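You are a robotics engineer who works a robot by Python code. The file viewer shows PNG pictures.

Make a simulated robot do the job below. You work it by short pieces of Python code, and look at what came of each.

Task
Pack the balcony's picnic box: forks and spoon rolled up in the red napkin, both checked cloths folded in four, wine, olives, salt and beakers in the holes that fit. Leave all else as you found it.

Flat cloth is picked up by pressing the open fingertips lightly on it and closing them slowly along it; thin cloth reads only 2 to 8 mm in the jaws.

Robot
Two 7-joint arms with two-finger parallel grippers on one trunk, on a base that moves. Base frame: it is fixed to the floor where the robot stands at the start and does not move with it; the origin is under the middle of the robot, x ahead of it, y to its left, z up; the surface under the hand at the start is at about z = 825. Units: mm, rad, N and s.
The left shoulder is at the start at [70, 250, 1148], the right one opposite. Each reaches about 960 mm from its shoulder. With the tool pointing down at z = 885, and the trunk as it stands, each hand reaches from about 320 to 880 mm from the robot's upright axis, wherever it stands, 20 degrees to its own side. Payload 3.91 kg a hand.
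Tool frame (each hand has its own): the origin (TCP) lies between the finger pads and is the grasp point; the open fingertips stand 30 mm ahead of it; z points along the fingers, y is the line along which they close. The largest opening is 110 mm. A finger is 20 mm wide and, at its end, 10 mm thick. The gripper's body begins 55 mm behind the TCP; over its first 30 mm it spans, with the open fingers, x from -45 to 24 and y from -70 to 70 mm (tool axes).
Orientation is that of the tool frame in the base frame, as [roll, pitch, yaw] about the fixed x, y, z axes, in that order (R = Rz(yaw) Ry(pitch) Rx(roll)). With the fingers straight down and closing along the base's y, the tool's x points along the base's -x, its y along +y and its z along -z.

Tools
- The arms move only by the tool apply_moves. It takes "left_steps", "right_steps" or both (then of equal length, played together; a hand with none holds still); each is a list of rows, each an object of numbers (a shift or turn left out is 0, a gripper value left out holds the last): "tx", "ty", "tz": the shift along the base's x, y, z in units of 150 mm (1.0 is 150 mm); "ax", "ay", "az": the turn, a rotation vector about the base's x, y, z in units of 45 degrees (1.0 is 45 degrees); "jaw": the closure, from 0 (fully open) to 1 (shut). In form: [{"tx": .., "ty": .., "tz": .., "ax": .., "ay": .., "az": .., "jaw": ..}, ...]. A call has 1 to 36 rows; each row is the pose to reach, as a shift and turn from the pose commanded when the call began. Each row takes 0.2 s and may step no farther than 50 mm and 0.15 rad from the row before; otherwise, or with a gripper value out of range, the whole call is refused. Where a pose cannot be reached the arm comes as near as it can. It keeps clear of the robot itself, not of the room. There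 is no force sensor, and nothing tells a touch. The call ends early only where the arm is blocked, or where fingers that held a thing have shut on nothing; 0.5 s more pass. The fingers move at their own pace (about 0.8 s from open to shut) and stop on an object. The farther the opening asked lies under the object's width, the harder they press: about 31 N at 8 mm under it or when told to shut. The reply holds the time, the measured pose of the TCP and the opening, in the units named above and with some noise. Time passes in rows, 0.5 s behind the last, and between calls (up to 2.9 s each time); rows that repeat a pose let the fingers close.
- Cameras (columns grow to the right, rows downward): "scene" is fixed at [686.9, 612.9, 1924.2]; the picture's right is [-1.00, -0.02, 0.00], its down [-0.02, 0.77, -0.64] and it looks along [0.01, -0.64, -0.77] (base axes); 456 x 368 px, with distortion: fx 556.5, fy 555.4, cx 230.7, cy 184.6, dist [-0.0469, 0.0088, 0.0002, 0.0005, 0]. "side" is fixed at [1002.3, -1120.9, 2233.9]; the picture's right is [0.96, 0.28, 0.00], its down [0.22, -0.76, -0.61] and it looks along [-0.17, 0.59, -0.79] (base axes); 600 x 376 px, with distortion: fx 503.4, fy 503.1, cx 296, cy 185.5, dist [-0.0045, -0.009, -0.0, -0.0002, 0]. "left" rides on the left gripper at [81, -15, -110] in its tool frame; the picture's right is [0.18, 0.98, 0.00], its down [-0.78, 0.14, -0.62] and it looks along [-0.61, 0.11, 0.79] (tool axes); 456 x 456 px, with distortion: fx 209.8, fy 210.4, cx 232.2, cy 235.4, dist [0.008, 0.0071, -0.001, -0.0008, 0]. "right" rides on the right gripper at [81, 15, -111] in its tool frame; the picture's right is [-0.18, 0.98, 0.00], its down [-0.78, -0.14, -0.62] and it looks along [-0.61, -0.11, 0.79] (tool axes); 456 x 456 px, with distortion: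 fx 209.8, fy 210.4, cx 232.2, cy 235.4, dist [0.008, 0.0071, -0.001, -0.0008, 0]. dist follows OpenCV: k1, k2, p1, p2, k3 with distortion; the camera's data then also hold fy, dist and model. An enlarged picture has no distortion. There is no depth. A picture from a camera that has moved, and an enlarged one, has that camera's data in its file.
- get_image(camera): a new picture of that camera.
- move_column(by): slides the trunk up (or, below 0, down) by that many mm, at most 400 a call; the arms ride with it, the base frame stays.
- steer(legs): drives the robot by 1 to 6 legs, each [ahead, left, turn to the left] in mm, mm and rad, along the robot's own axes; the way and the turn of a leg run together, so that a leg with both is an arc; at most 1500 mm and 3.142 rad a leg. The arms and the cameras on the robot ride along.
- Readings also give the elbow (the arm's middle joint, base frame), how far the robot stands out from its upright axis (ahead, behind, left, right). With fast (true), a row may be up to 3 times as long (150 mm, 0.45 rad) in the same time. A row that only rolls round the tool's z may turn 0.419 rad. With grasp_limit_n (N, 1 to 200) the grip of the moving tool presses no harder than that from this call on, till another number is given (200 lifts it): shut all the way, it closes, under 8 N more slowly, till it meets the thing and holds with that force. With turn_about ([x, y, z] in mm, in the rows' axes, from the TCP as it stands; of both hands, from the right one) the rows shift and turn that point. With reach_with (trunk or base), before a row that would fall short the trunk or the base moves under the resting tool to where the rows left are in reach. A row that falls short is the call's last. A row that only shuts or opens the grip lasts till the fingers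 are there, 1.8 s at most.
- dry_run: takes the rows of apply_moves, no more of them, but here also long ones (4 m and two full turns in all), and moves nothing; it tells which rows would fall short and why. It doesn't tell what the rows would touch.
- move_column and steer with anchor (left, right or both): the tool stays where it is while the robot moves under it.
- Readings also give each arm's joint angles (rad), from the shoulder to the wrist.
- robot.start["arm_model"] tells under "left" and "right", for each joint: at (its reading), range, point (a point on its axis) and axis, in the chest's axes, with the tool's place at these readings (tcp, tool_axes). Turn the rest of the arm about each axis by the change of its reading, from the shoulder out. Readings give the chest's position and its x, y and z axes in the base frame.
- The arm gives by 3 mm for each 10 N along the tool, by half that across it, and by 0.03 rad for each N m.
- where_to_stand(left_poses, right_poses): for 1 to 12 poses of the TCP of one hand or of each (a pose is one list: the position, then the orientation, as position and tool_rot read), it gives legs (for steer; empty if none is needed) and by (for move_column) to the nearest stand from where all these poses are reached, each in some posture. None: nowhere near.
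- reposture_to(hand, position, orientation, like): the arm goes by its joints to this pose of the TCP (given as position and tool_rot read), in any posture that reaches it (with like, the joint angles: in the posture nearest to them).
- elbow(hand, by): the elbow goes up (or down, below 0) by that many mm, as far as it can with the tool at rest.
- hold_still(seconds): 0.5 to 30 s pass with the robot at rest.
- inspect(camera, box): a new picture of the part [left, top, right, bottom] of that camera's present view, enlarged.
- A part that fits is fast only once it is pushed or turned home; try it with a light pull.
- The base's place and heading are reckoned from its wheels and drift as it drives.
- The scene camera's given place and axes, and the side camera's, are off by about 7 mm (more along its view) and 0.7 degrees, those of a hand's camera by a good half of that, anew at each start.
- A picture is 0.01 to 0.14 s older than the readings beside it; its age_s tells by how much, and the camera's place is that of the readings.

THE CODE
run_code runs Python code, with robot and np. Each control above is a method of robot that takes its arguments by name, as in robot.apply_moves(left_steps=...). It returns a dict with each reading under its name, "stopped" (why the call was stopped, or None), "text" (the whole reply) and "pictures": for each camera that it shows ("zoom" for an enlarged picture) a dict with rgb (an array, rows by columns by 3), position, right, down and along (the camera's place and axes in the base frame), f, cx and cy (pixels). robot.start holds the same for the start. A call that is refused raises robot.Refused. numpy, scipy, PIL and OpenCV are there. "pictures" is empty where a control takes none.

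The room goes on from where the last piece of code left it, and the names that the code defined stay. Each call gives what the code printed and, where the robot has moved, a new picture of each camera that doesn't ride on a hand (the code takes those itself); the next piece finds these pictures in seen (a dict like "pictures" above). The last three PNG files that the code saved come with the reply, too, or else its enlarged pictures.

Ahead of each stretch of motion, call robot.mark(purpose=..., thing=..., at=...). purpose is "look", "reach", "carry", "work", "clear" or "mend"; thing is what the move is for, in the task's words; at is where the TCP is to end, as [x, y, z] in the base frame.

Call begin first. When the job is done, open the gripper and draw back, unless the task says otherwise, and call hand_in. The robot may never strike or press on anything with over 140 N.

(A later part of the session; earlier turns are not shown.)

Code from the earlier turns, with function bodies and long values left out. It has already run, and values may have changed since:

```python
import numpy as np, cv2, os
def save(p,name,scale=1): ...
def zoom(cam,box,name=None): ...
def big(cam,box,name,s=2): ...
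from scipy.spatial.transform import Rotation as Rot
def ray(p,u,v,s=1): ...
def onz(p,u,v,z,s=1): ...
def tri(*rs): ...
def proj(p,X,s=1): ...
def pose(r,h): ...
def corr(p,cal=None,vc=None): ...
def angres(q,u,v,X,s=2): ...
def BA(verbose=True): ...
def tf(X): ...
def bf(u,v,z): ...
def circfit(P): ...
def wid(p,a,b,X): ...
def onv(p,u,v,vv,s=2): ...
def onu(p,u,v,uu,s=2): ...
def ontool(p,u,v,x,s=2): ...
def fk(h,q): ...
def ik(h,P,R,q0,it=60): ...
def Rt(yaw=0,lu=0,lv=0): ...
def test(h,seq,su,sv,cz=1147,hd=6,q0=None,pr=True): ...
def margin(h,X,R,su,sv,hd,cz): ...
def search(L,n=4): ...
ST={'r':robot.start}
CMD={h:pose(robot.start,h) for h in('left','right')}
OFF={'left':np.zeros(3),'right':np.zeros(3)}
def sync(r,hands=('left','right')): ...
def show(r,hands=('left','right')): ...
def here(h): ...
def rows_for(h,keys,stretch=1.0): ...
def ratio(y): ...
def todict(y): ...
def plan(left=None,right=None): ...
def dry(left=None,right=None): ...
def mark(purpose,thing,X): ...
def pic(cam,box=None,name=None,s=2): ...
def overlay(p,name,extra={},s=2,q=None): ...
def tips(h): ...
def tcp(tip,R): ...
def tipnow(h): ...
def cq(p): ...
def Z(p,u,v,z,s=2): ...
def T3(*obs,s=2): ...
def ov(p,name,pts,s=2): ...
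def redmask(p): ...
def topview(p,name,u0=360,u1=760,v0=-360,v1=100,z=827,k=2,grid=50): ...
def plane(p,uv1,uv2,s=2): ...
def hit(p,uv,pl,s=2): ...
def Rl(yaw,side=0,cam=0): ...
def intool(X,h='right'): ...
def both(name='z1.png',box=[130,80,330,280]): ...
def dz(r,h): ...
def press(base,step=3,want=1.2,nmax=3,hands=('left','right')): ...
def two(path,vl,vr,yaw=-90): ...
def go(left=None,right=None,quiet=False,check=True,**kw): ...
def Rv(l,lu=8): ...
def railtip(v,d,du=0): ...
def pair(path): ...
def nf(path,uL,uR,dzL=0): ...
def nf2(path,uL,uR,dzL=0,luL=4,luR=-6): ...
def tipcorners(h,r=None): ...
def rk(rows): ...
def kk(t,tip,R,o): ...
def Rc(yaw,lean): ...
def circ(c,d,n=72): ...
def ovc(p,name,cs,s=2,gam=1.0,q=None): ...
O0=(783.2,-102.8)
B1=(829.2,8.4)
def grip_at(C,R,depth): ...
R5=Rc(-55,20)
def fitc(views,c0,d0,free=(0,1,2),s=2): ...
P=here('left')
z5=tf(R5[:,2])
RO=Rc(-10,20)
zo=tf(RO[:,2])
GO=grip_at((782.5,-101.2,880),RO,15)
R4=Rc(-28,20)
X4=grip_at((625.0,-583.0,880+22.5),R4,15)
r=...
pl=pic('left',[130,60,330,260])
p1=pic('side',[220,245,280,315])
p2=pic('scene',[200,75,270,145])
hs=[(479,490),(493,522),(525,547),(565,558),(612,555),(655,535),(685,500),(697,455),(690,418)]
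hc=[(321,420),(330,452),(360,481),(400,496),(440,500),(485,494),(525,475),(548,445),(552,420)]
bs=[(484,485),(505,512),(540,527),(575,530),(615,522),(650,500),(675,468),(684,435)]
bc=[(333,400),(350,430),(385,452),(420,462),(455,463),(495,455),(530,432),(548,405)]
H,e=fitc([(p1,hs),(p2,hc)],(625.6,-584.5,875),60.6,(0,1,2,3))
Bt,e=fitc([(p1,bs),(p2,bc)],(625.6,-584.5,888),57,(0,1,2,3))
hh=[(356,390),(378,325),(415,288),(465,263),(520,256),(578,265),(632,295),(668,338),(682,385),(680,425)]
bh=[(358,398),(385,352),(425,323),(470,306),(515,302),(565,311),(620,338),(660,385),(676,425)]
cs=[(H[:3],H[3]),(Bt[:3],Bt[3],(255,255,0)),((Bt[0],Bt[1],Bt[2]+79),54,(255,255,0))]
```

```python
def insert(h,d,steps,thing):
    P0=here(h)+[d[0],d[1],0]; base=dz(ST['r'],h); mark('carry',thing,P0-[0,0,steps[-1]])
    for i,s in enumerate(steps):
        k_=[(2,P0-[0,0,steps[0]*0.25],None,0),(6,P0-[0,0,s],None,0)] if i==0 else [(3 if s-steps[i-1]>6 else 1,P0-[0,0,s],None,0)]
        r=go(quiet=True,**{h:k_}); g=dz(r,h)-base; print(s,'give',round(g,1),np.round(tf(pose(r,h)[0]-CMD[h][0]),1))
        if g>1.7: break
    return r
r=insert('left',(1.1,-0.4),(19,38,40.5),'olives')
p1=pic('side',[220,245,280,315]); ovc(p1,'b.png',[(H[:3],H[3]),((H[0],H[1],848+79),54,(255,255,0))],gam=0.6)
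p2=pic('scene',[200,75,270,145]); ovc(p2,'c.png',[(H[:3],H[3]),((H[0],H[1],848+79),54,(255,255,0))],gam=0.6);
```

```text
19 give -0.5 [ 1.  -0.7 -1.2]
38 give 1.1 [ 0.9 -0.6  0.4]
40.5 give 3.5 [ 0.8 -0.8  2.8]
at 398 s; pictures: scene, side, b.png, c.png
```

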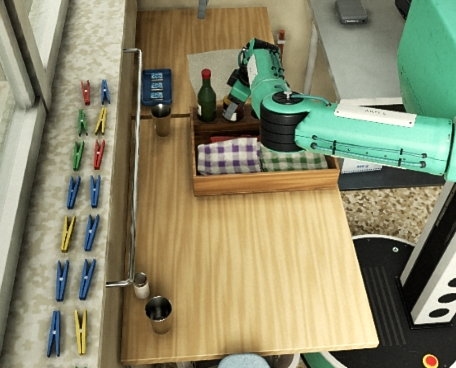

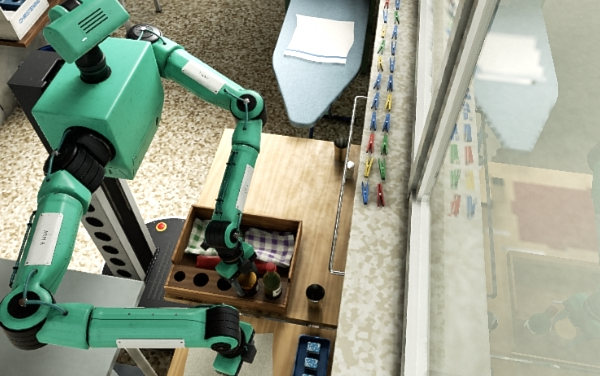

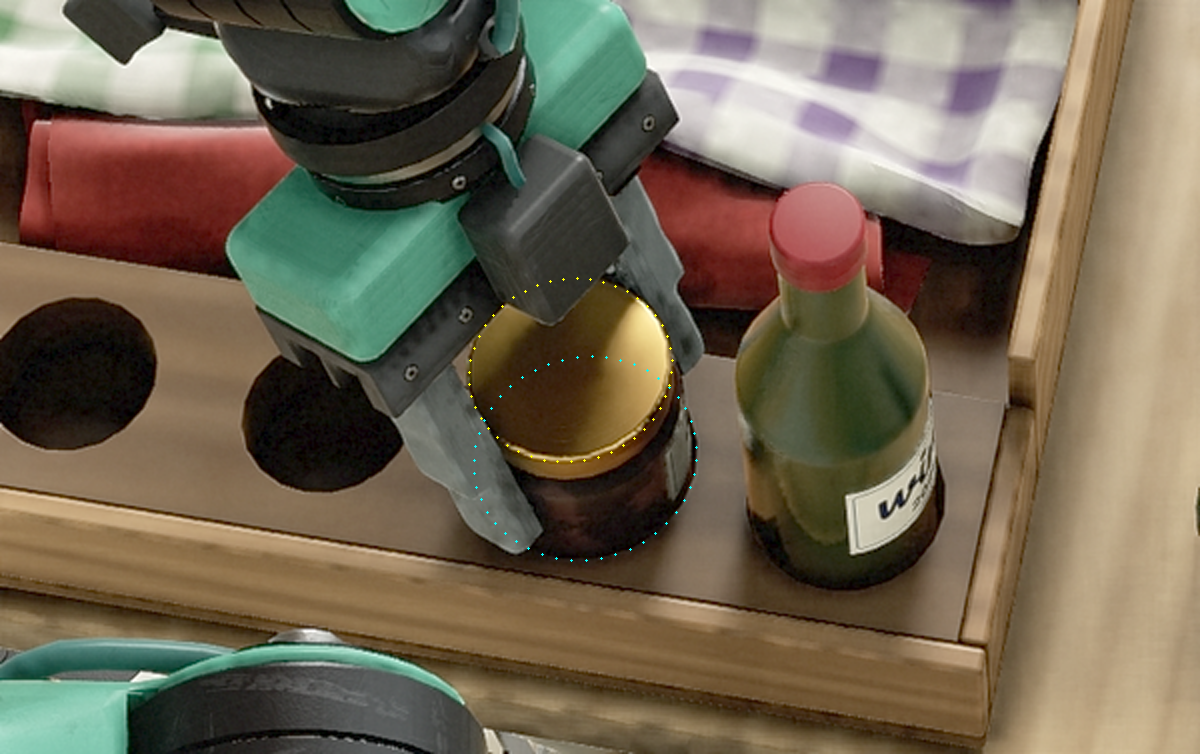

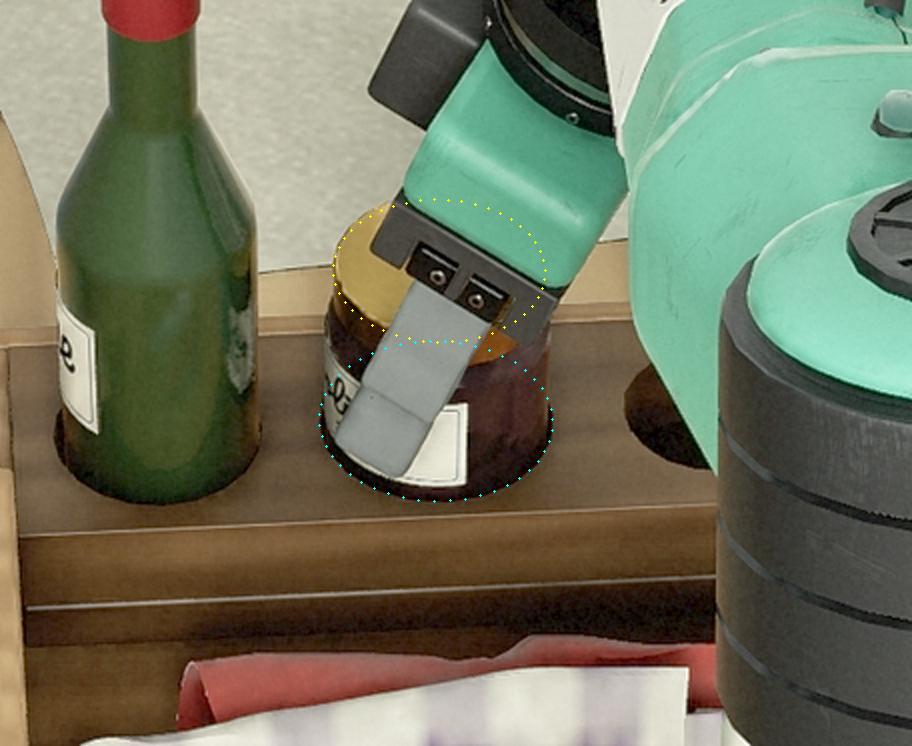

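```python
P=here('left'); z4=tf(R4[:,2])
RS=Rc(0,28); zs=tf(RS[:,2]); GS=grip_at((871,-72,869),RS,9)
mark('clear','olives',P-60*z4)
r=go(left=[(1,P+[0,0,2],None,74)])
mark('reach','salt',GS-52*zs)
r=go(left=[(4,P-60*z4,R4,74),(8,P+[10,130,85],Rc(-22,22),64),(17,GS-52*zs+[-35,-50,35],Rc(-4,27),50),(21,GS-52*zs,RS,50)])
pl=pic('left',[150,110,330,290]); ovc(pl,'a.png',[((871.7,-73.5,886.5),28),((871.7,-73.5,826),31),((871.7,-73.5,872),31),((*B1,903.5),55)],gam=0.8)
p2=pic('scene',[110,210,230,340],'b.png',s=2)
for yaw in(-55,-70,-85):
    R1=Rc(yaw,28); X=grip_at((414.1,-584,869+24),R1,9)
    dry(left=[(2,GS,RS,0),(6,GS+[-60,-20,80],RS,0),(20,X+[25,70,80],R1,0),(24,X+[0,0,40],R1,0),(27,X,R1,0)])
```

```text
1 rows
left at [ 622.2 -581.5  916.4] meas-cmd [ 0.6 -0.5 -0.6] rot err 0.002 open 74.2 q [1.436, -0.374, -1.906, 1.223, 1.192, -1.129, 1.267]
21 rows
left at [836.7 -71.9 933.1] meas-cmd [-0.   0.1 -0.3] rot err 0.002 open 51.2 q [1.567, 0.637, -1.991, 1.583, 1.054, -0.913, 1.218]
28 rows: every row is in reach
28 rows: every row is in reach
30 rows: every row is in reach
at 403 s; pictures: scene, side, a.png, b.png
```

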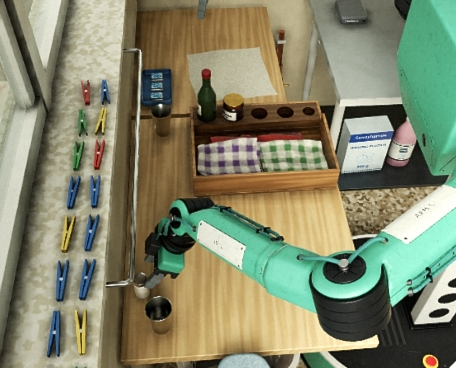

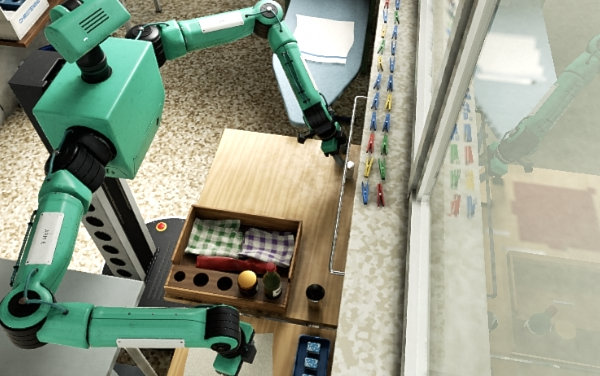

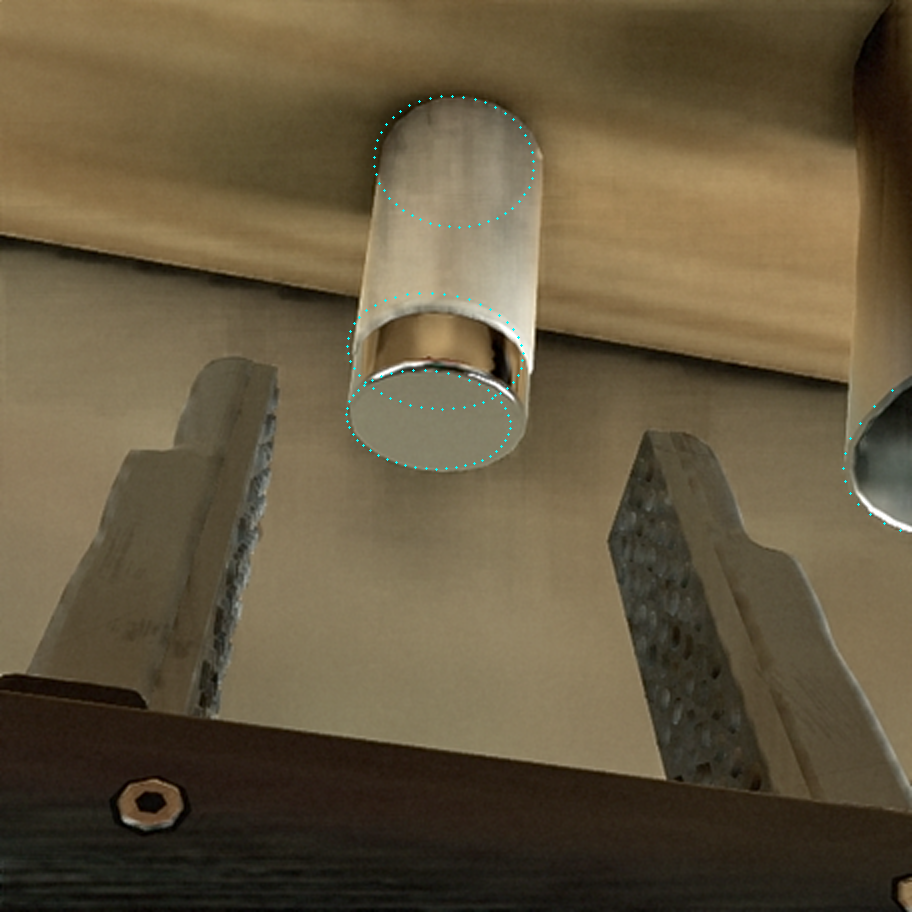

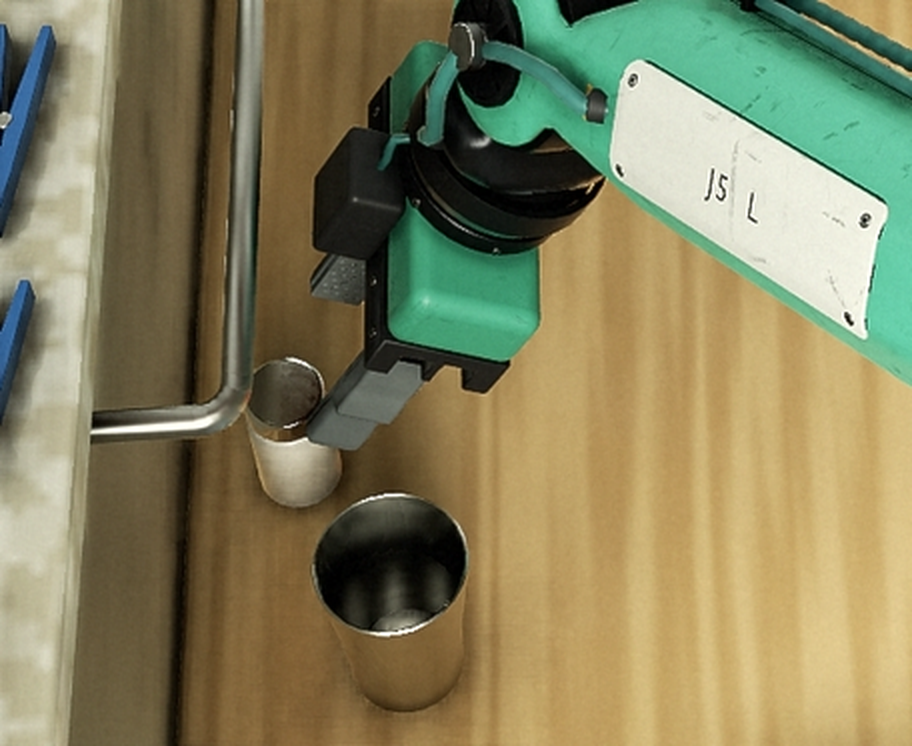

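```python
GS=grip_at((871.5,-72.2,869),RS,9)
mark('reach','salt',GS)
r=go(left=[(6,GS,RS,46)])
r=go(left=[(1,None,None,0)])
assert 26<r['left_opening']<34
R1=Rc(-65,28); X1=grip_at((414.1,-583.2,869+24),R1,9)
mark('carry','salt',X1+[0,0,37])
r=go(left=[(3,GS+[-22,-2,30],RS,0),(7,GS+[-120,-70,95],Rc(-8,28),0),(18,X1+[70,120,88],Rc(-55,28),0),(22,X1+[5,12,64],R1,0),(25,X1+[0,0,37],R1,0)])
pl=pic('left',[150,110,330,290]); ovc(pl,'a.png',[],gam=0.6)
p1=pic('side',[150,240,210,303]); ovc(p1,'b.png',[],gam=0.6)
p2=pic('scene',[275,75,345,135]); ovc(p2,'c.png',[],gam=0.6);
```

```text
6 rows
left at [862.4 -72.1 887.3] meas-cmd [ 0.8  0.1 -0.2] rot err 0.005 open 45.1 q [1.485, 0.567, -2.0, 1.424, 1.054, -0.833, 1.178]
1 rows
left at [862.7 -71.9 887.6] meas-cmd [1.  0.3 0.1] rot err 0.006 open 30.4 q [1.485, 0.569, -1.997, 1.422, 1.059, -0.829, 1.171]
25 rows
left at [ 410.2 -574.5  947.8] meas-cmd [ 0.3 -0.2 -0.7] rot err 0.005 open 30.4 q [1.405, -0.346, -1.887, 1.792, 0.883, -1.145, 1.21]
at 411 s; pictures: scene, side, a.png, b.png, c.png
```

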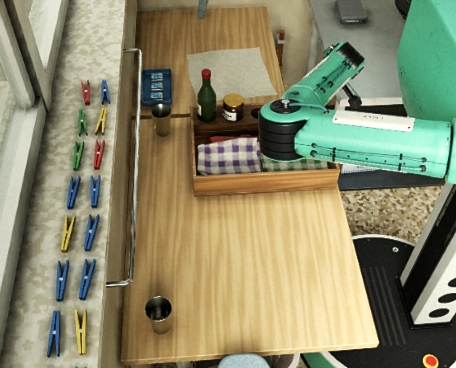

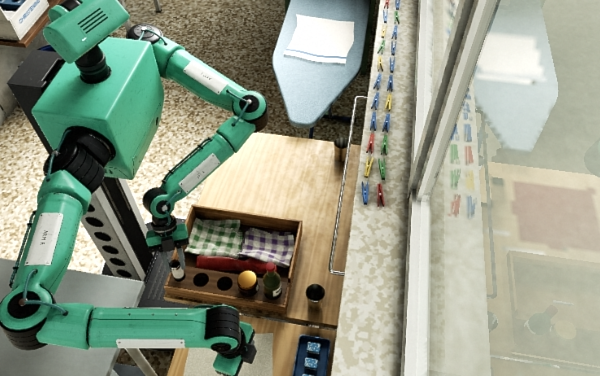

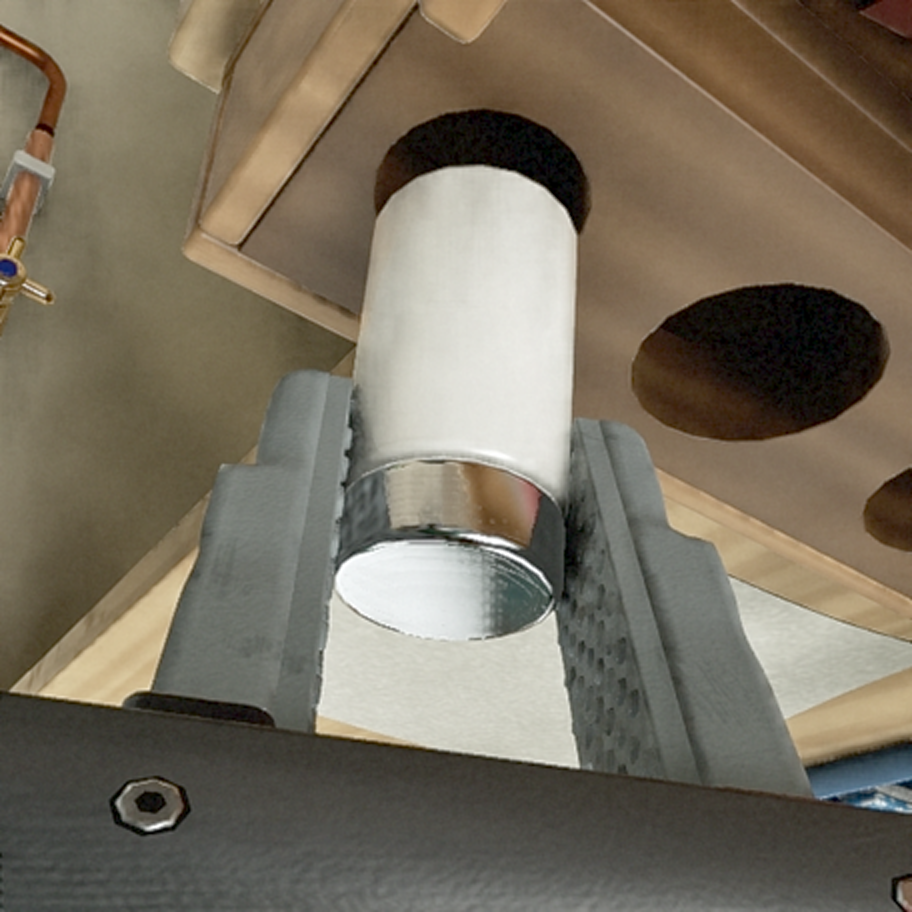

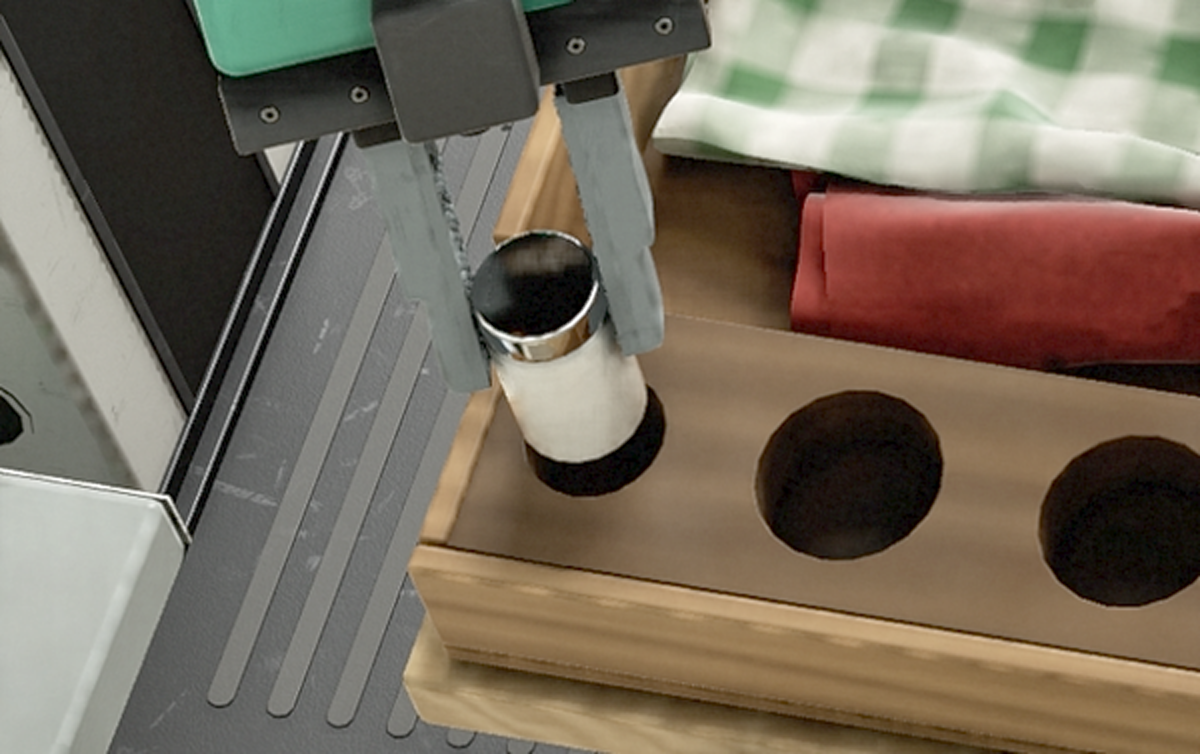

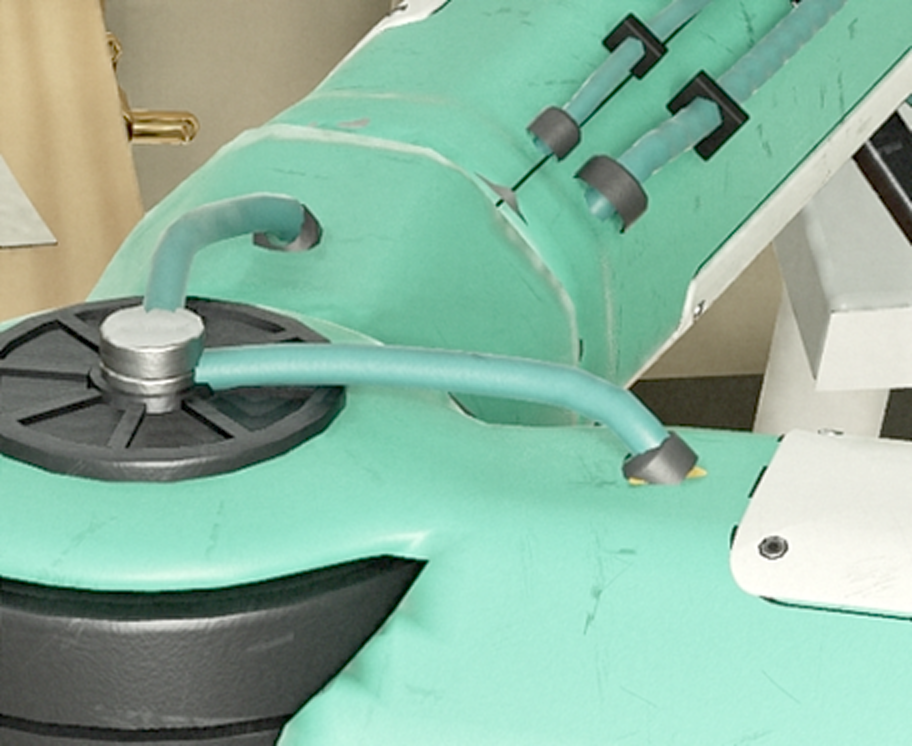

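```python
def rel(pf,hs,bs,ph,hh,bh,c0,dh,db):
    Hs,e1=fitc([(pf,hs)],c0,dh,(0,1,3)); Hh,e2=fitc([(ph,hh)],c0,dh,(0,1,3)); print('hole fixed',Hs,e1,'hand',Hh,e2)
    Hs=fitc([(pf,hs)],c0,dh,(0,1))[0]; Hh=fitc([(ph,hh)],c0,dh,(0,1))[0]
    for z in(c0[2]+9,c0[2]+11,c0[2]+13,c0[2]+15):
        a_=fitc([(pf,bs)],(c0[0],c0[1],z),db,(0,1)); b_=fitc([(ph,bh)],(c0[0],c0[1],z),db,(0,1))
        print('z',z,'fixed',np.round(a_[0][:2]-Hs[:2],1),a_[1],'hand',np.round(b_[0][:2]-Hh[:2],1),b_[1])
    return Hs
hs=[(526,450),(536,475),(558,492),(585,497),(615,490),(645,468),(662,440),(664,412),(652,388)]
bs=[(525,437),(540,455),(562,463),(585,462),(610,452),(632,435),(645,412),(647,392)]
hh=[(375,205),(378,175),(395,145),(430,120),(475,109),(520,115),(560,140),(585,175),(591,205),(582,230)]
bh=[(377,217),(395,193),(422,175),(455,166),(490,166),(522,175),(550,193),(572,220)]
H=rel(p1,hs,bs,pl,hh,bh,(414.1,-583.8,875),34.8,31.2)
print(fitc([(p1,[(472,292),(485,258),(515,235),(545,230),(580,243),(598,272),(594,305),(565,333),(525,341),(488,325)])],(414,-584,947),30,(0,1,3)))
```

```text
hole fixed [ 414. -584.  875.   35.] 0.25 hand [ 415.2 -583.   875.    34.5] 0.18
z 884 fixed [-2.1  2.2] 0.27 hand [-0.5 -0.2] 0.14
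z 886 fixed [-1.4  1.3] 0.26 hand [-1.5  1.2] 0.08
z 888 fixed [-0.8  0.4] 0.26 hand [-2.4  2.7] 0.08
z 890 fixed [-0.1 -0.5] 0.25 hand [-3.3  4.2] 0.14
(array([ 412.5, -582.3,  947. ,   30.4]), 0.36)
at 411 s; pictures: none, as the robot has not moved
```

```python
r=insert('left',(1.4,-1.2),(18,35.5,38),'salt')
pl=pic('left',[150,110,330,290]); ovc(pl,'a.png',[],gam=0.6,s=1.5)
p1=pic('side',[150,240,210,303]); ovc(p1,'b.png',[(H[:3],H[3]),((H[0],H[1],849+61),30,(255,255,0))],gam=0.6,s=1.5);
```

```text
18 give -0.2 [ 0.7 -0.3 -0.9]
35.5 give 0.4 [ 1.   0.  -0.3]
38 give 1.4 [-0.1 -0.5  0.7]
at 414 s; pictures: scene, side, a.png, b.png
```

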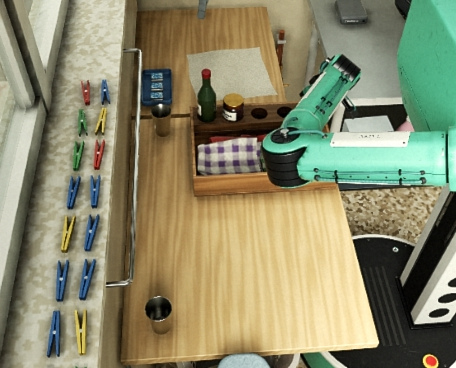

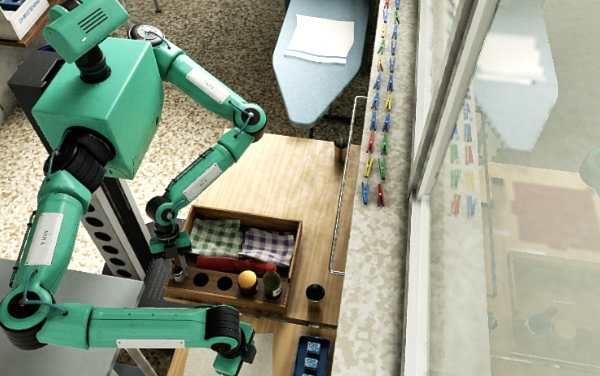

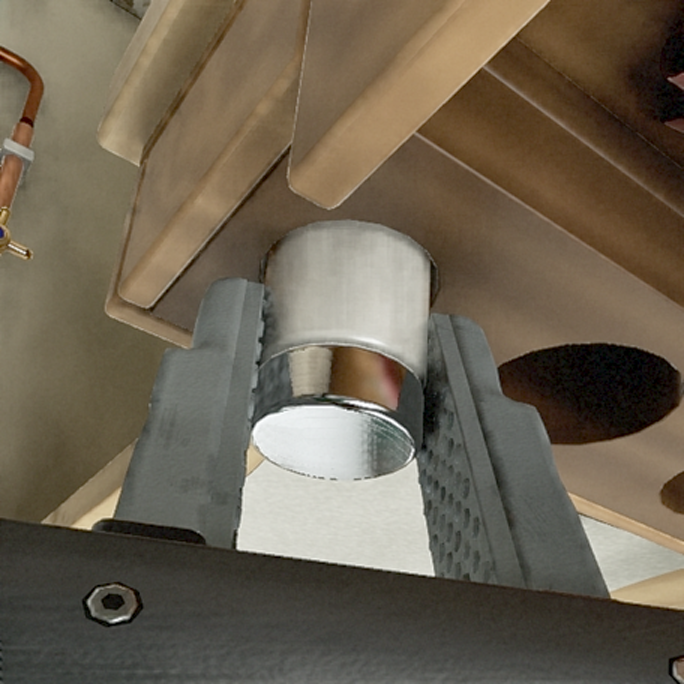

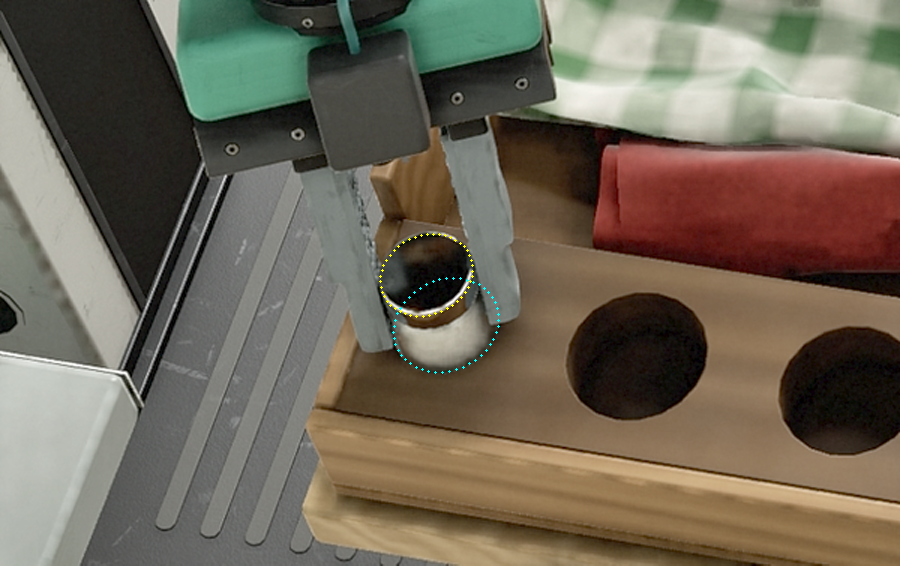

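```python
P=here('left'); z1=tf(R1[:,2])
RB=Rc(5,20); zb=tf(RB[:,2]); GB=grip_at((829.3,9.5,901),RB,22)
mark('clear','salt',P-45*z1)
r=go(left=[(1,P+[0,0,1],None,46)])
mark('reach','beaker',GB-48*zb)
r=go(left=[(3,P-45*z1,R1,48),(7,P+[75,140,85],Rc(-53,26),60),(18,GB-48*zb+[-45,-55,35],Rc(-1,21),76),(22,GB-48*zb,RB,76)])
pl=pic('left',[130,90,330,290]); ovc(pl,'a.png',[((829.7,8.1,903.5),55.5),((829.7,8.1,826),42)],gam=0.8)
p1=pic('side',[160,240,300,320],'b.png',s=1.5)
R2=Rc(-40,20); X2=grip_at((480.1,-583.5,901+23.5),R2,22)
dry(left=[(2,GB,RB,0),(6,GB+[-60,-40,90],RB,0),(20,X2+[25,70,80],R2,0),(24,X2+[0,0,40],R2,0),(27,X2,R2,0)]);
```

```text
1 rows
left at [ 411.1 -575.8  911.2] meas-cmd [-0.2 -0.3 -0.3] rot err 0.003 open 46.4 q [1.236, -0.314, -1.881, 1.744, 0.775, -1.192, 1.119]
23 rows
left at [810.8   7.6 952.8] meas-cmd [ 0.6 -0.2 -0.8] rot err 0.004 open 74.2 q [1.405, 0.831, -1.676, 1.62, 1.143, -1.143, 1.0]
27 rows: every row is in reach
at 419 s; pictures: scene, side, a.png, b.png
```

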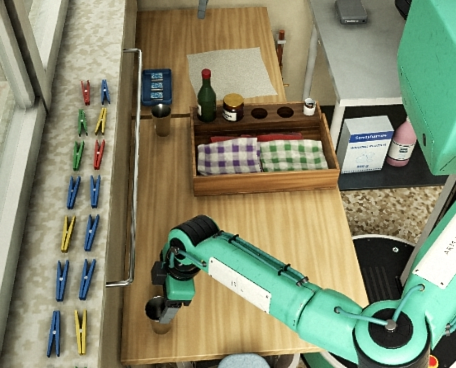

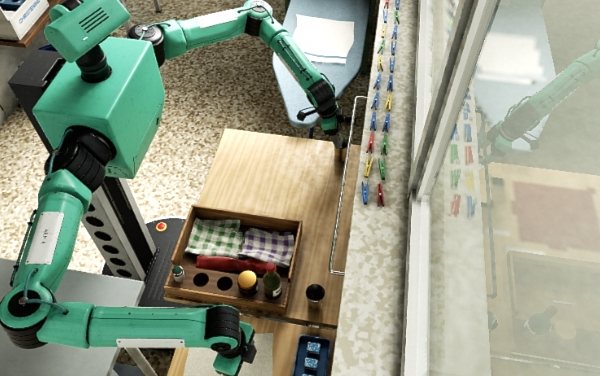

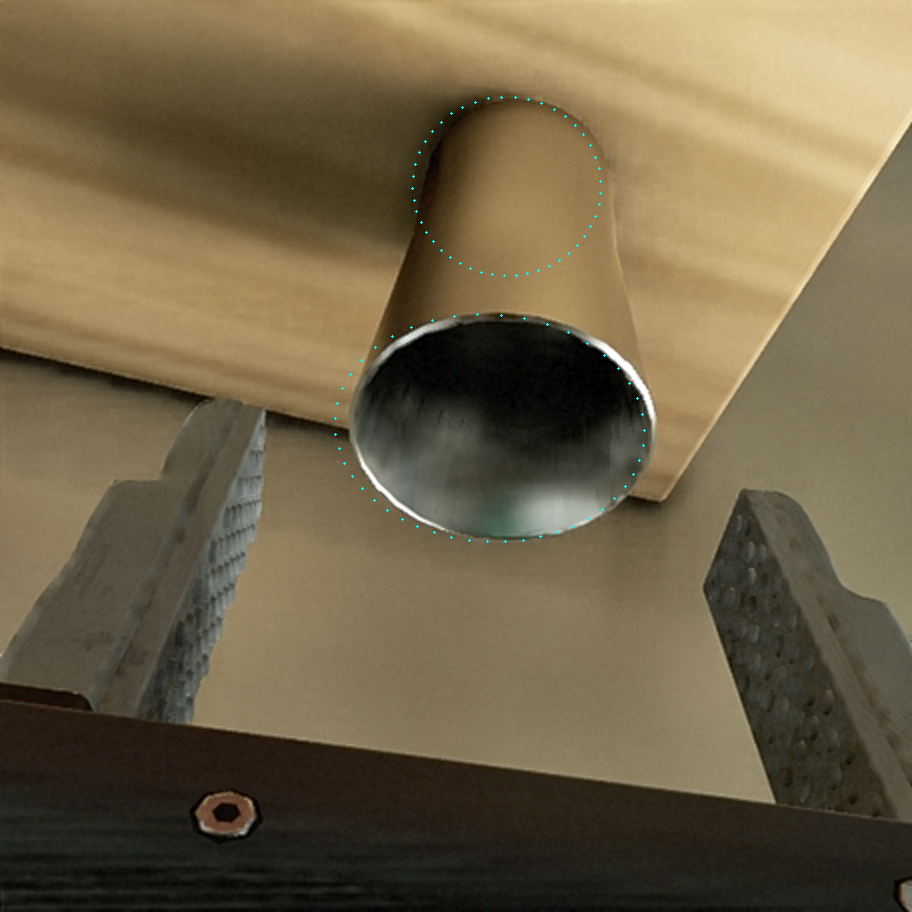

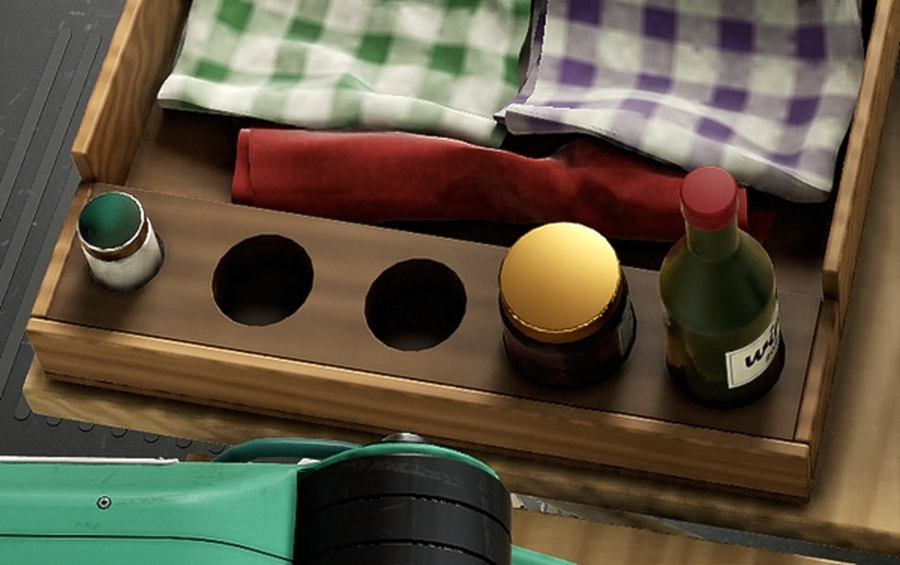

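```python
GB=grip_at((829.2,10.3,901),RB,22)
mark('reach','beaker',GB)
r=go(left=[(6,GB,RB,68)])
r=go(left=[(1,None,None,0)],grasp_limit_n=16)
assert 50<r['left_opening']<58
X2=grip_at((480.8,-584.0,901+23.5),R2,22)
mark('carry','beaker',X2+[0,0,37])
r=go(left=[(3,GB+[-16,-4,34],RB,0),(7,GB+[-95,-85,98],Rc(-1,20),0),(18,X2+[55,125,86],Rc(-33,20),0),(22,X2+[4,12,64],R2,0),(25,X2+[0,0,37],R2,0)])
pl=pic('left',[140,80,330,270]); ovc(pl,'a.png',[],gam=0.6)
p1=pic('side',[170,240,230,303]); ovc(p1,'b.png',[],gam=0.6);
```

```text
6 rows
left at [826.6  10.  907.7] meas-cmd [ 0.1 -0.1 -0.8] rot err 0.005 open 68.5 q [1.337, 0.778, -1.681, 1.51, 1.115, -1.075, 0.969]
1 rows
left at [827.1  10.4 908.5] meas-cmd [0.6 0.4 0. ] rot err 0.003 open 52.8 q [1.335, 0.782, -1.677, 1.511, 1.115, -1.072, 0.969]
25 rows
left at [ 479.  -582.3  967.9] meas-cmd [ 0.3 -0.1 -1.1] rot err 0.005 open 52.8 q [1.363, -0.361, -1.745, 1.593, 1.03, -1.379, 1.337]
at 428 s; pictures: scene, side, a.png, b.png
```

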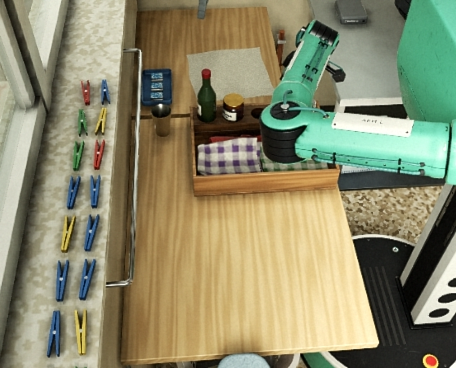

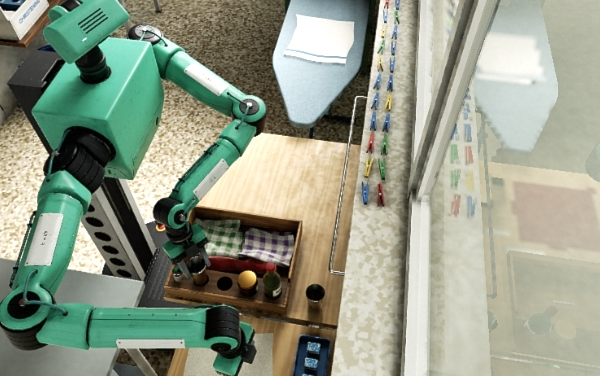

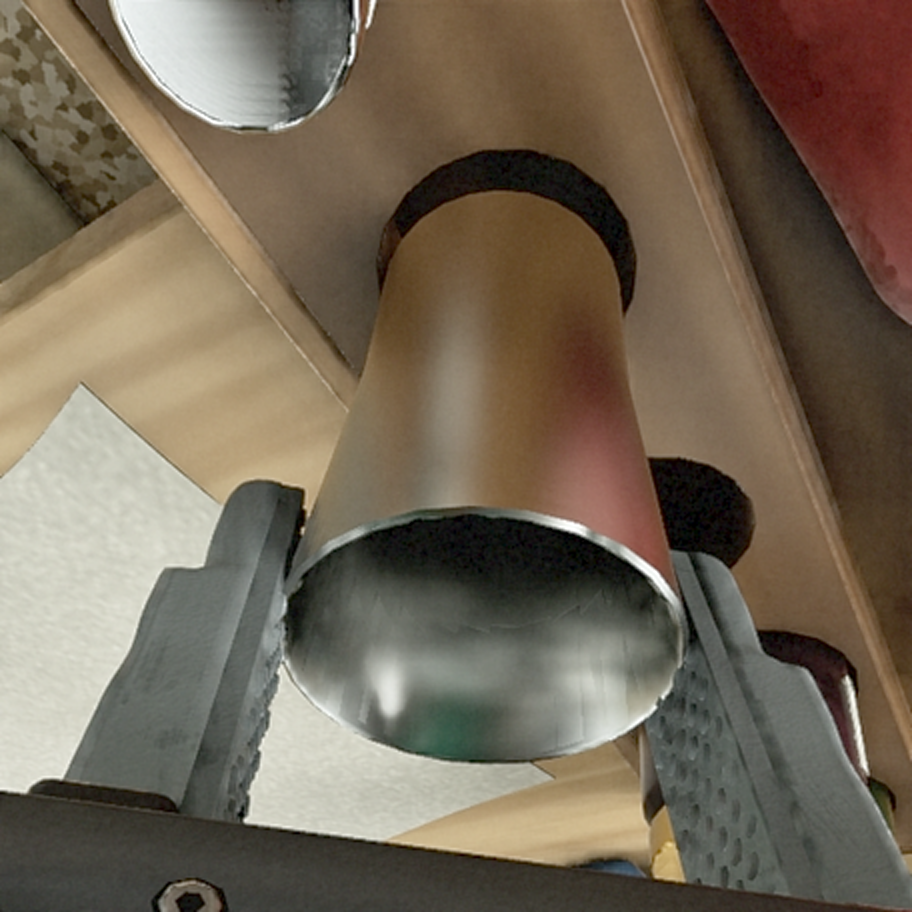

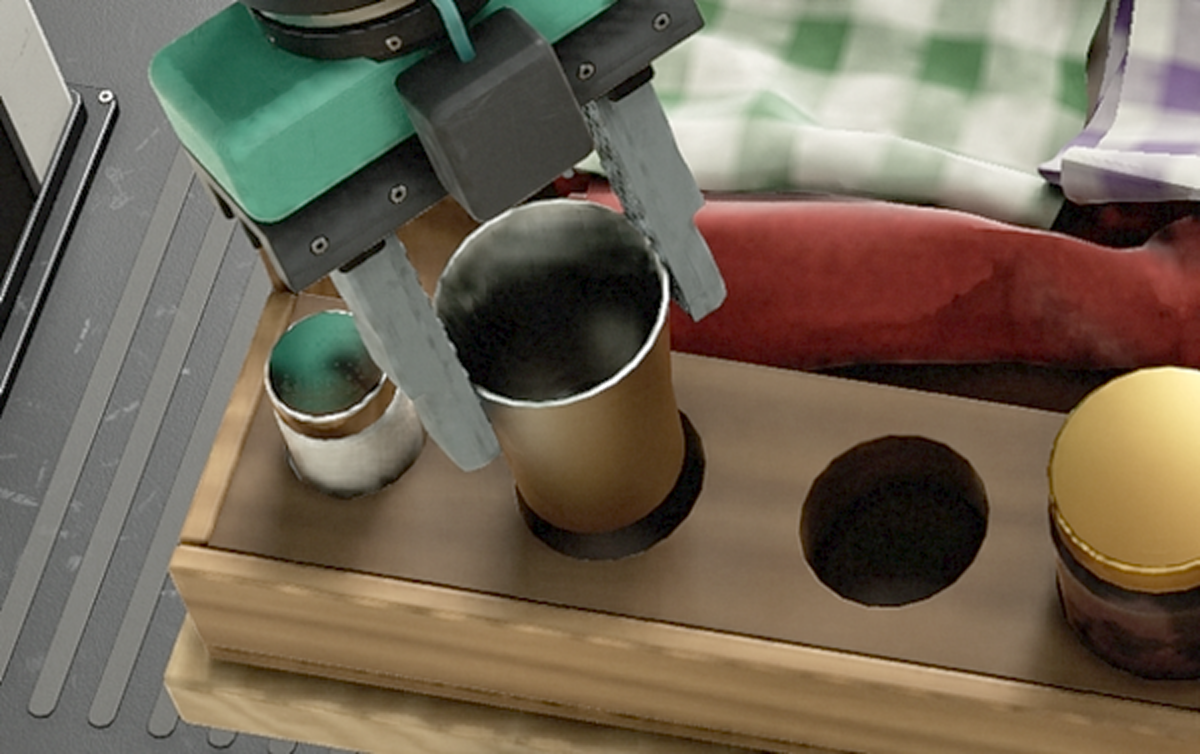

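```python
hs=[(517,490),(524,520),(550,546),(585,559),(625,557),(665,538),(694,503),(705,465),(698,435),(682,411)]
bs=[(517,485),(530,510),(558,528),(590,534),(625,528),(655,510),(678,480),(685,450)]
hh=[(377,275),(385,225),(412,185),(450,160),(500,149),(550,155),(595,180),(625,220),(636,265),(630,300)]
bh=[(385,275),(400,240),(430,210),(465,194),(500,190),(540,196),(578,215),(605,245),(620,285)]
H=rel(p1,hs,bs,pl,hh,bh,(480.1,-584.1,875),46.8,42)
print('free d',fitc([(p1,bs)],(480,-584,886),42,(0,1,3)),fitc([(pl,bh)],(480,-584,886),42,(0,1,3)))
print('rim',fitc([(p1,[(436,300),(460,250),(510,210),(555,198),(610,207),(650,240),(671,290),(655,345),(610,388),(550,407),(495,402)])],(480,-584,964),55,(0,1,3)))
```

```text
hole fixed [ 480.1 -584.2  875.    46.9] 0.16 hand [ 481.2 -583.7  875.    46.8] 0.08
z 884 fixed [-1.3 -0.2] 0.09 hand [-0.7 -0.1] 0.08
z 886 fixed [-0.7 -1.1] 0.09 hand [-1.6  0.4] 0.14
z 888 fixed [-0.1 -2.1] 0.08 hand [-2.5  0.9] 0.22
z 890 fixed [ 0.5 -3. ] 0.08 hand [-3.4  1.5] 0.31
free d (array([ 479.4, -585.4,  886. ,   42.1]), 0.08) (array([ 479.2, -583.1,  886. ,   41.4]), 0.07)
rim (array([ 479.8, -584.9,  964. ,   55.9]), 0.33)
at 428 s; pictures: none, as the robot has not moved
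```

```python
r=insert('left',(1.0,0.2),(18,34,37),'beaker')
pl=pic('left',[140,80,330,270]); ovc(pl,'a.png',[],gam=0.6,s=1.5)
p1=pic('side',[170,240,230,303]); ovc(p1,'b.png',[(H[:3],H[3]),((H[0],H[1],849+78),55.5,(255,255,0))],gam=0.6,s=1.5);
```

```text
18 give 0.8 [ 0.2 -0.3 -0.3]
34 give 0.9 [ 0.5 -0.1 -0.2]
37 give 1.4 [ 0.3 -0.1  0.3]
at 431 s; pictures: scene, side, a.png, b.png
```

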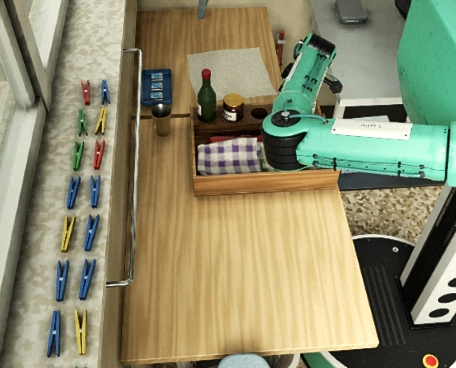

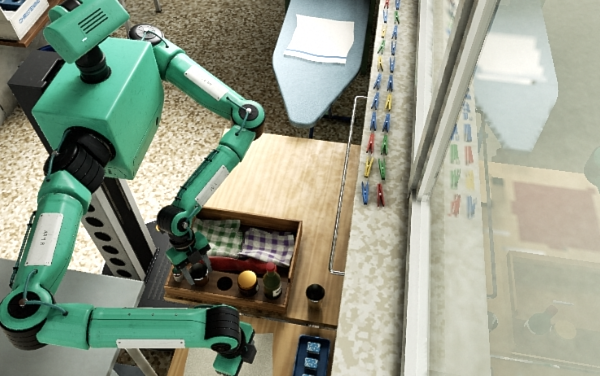

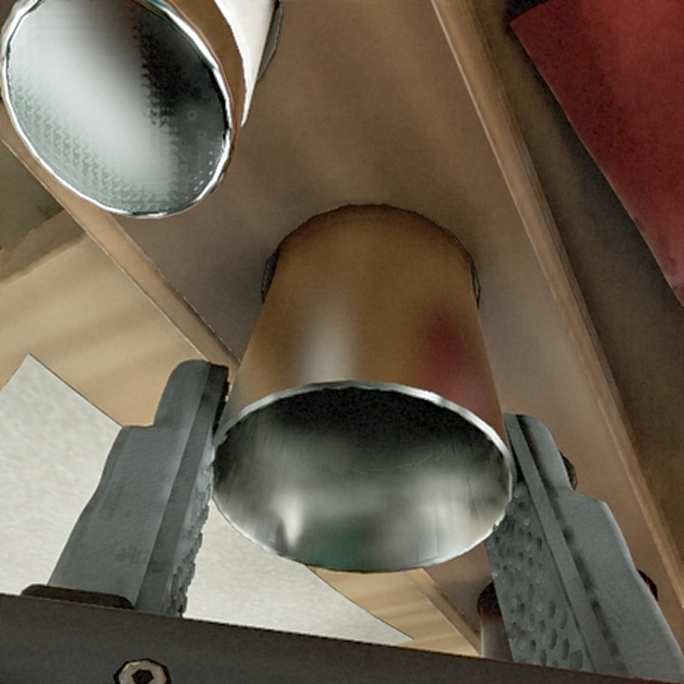

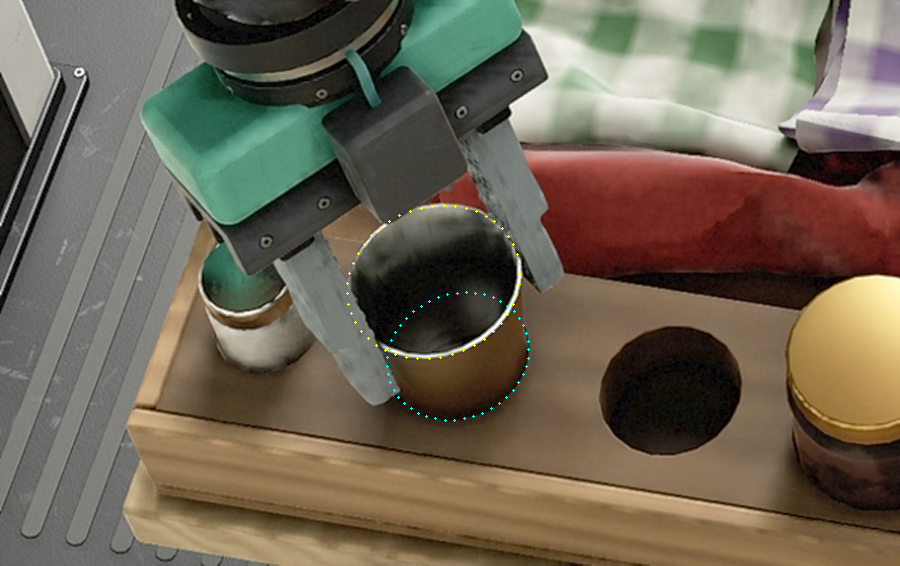

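```python
for yaw,lean in((45,22),(40,22),(50,30),(-45,22)):
    Rq=Rc(yaw,lean); G=grip_at((822.5,-581.3,901),Rq,22); zq=tf(Rq[:,2])
    R3=Rc(20 if yaw>0 else -15,lean); X3=grip_at((553.1,-584.6,924.5),R3,22)
    print(yaw,lean,end=' ')
    dry(right=[(10,G-60*zq,Rq,76),(13,G,Rq,70),(22,X3+[60,-80,90],R3,0),(27,X3,R3,0)])
print(robot.start['arm_model']['right'] if not isinstance(robot.start['arm_model']['right'],dict) else {k_:(v_ if k_!='joints' else [(j['range']) for j in v_]) for k_,v_ in robot.start['arm_model']['right'].items()})
```

```text
45 22 27 rows: right hand would fall short: row 5, 6, 7, 8, 9, 10, 11, 12, 13, 14, 15, 16 (row 5: joint 7 at its end (1 is at the shoulder); short by 7.0 mm and 0.035 rad; another posture of the arm reaches the last pose; with reach_with the robot looks for a place from which the rows are in reach)
40 22 27 rows: right hand would fall short: row 6, 7, 8, 9, 10, 11, 12, 13, 14, 15, 16 (row 6: joint 7 at its end (1 is at the shoulder); short by 11.0 mm and 0.035 rad; another posture of the arm reaches the last pose; with reach_with the robot looks for a place from which the rows are in reach)
50 30 29 rows: right hand would fall short: row 5, 6, 7, 8, 9, 10, 11, 12, 13, 14, 15, 16, 17, 18, 29 (row 5: joint 7 at its end (1 is at the shoulder); short by 24.0 mm and 0.105 rad; the last pose is in reach with the trunk moved by -150.0 mm; with reach_with the robot looks for a place from which the rows are in reach)
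-45 22 27 rows: right hand would fall short: row 24, 25, 26, 27 (row 24: the arm would meet the other arm; short by 21.0 mm and 0.0 rad; the last pose is in reach with the trunk moved by -200.0 mm; with reach_with the robot looks for a place from which the rows are in reach)
{'at': [2.21151, 1.05662, -1.94081, 1.76732, -1.23273, 1.69663, -2.46301], 'range': [[-1.15192, 2.96706], [-0.40143, 2.56563], [-2.56563, 2.56563], [0.03491, 2.51327], [-2.86234, 2.86234], [-2.00713, 2.00713], [-3.00197, 3.00197]], 'point': [[65.5, -173.8, 0.7], [65.5, -249.4, 0.7], [112.6, -353.9, 36.2], [240.0, -588.4, 123.1], [342.6, -530.3, 145.9], [537.0, -374.4, 180.3], [537.6, -374.0, 125.3]], 'axis': [[0.0, -1.0, 0.0005], [0.6009, -0.0004, -0.7993], [0.3931, -0.8706, 0.296], [-0.3085, 0.1784, 0.9343], [0.7728, 0.6198, 0.1369], [-0.6256, 0.7802, -0.0005], [0.0093, 0.0068, -0.9999]], 'slides': [False, False, False, False, False, False, False], 'tcp': [538.8, -373.1, -9.7], 'tool_axes': [[-1.0, 0.0028, -0.0093], [0.0027, 1.0, 0.0068], [0.0093, 0.0068, -0.9999]]}
at 431 s; pictures: scene, side
```

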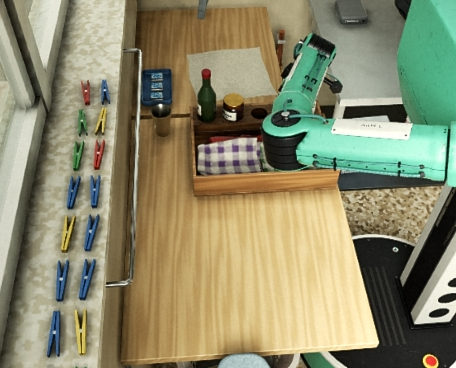

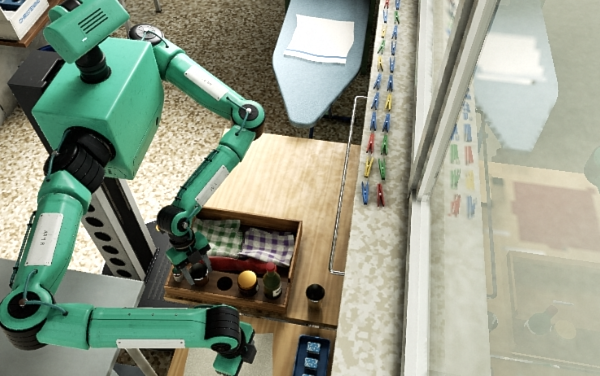

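```python
P=here('left'); z2=tf(R2[:,2])
Rq=Rc(-45,22); zq=tf(Rq[:,2]); G2=grip_at((822.5,-581.3,901),Rq,22)
# rough clearance check of the right hand against wine, rail and wall
def handpts(o):
    P_=[(x,sy*(o/2+t),z) for x in(-10,10) for sy in(-1,1) for t in(0,15) for z in(30,5,-25,-55)]
    P_+=[(x,y,z) for x in(-24,24) for y in(-62,-30,0,30,62) for z in(-55,-80,-105)]+[(-46,y,z) for y in(-22,22) for z in(-55,-105)]
    P_+=[(r_*np.cos(a_),r_*np.sin(a_),z) for a_ in np.arange(0,6.28,0.5) for r_,z in((42,-130),(50,-165),(62,-190),(50,-225))]
    P_+=[(81+dx,15+dy,-111+dz_) for dx in(-20,20) for dy in(-18,18) for dz_ in(-18,18)]+[(55,12,-120)]
    return np.array(P_,float)
def clearance(h,keys,o=76,start=None):
    old=CMD[h]
    if start: CMD[h]=(bf(*start[0])-OFF[h],start[1])
    Y=plan(**{h:keys})[h]; out=[]
    for y in Y:
        T=CMD[h][0]+OFF[h]+y[:3]; R_=Rot.from_rotvec(y[3:6]).as_matrix()@CMD[h][1]; X=np.array([tf(T+R_@p_) for p_ in handpts(o)])
        rw=np.interp(X[:,2],[953,988,1026],[25.3,12,12]); dw=np.hypot(np.maximum(np.hypot(X[:,0]-698.8,X[:,1]+584.7)-rw,0),np.maximum(X[:,2]-1027,0))
        dr=np.sqrt((X[:,0]-861)**2+(X[:,2]-1085)**2+np.maximum(-605-X[:,1],0)**2)-5
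        out.append((dw.min(),dr.min(),895-X[:,0].max()))
    CMD[h]=old; return len(Y),np.round(np.min(out,0))
Rk=[kk(7,(768,-650,1075),Rc(-33,17),76),kk(12,(786,-556,990),Rq,76),(16,G2-48*zq,Rq,76)]
print(clearance('right',Rk+[(22,G2,Rq,70)]))
Lk=[(3,P-50*z2,R2,68),(8,P+[10,190,100],Rc(-32,16),70),kk(16,(520,-20,1030),Rc(-10,8),80)]
dry(left=Lk,right=Rk);
```

```text
(22, array([13., 26., 23.]))
19 rows: every row is in reach
at 431 s; pictures: scene, side
```

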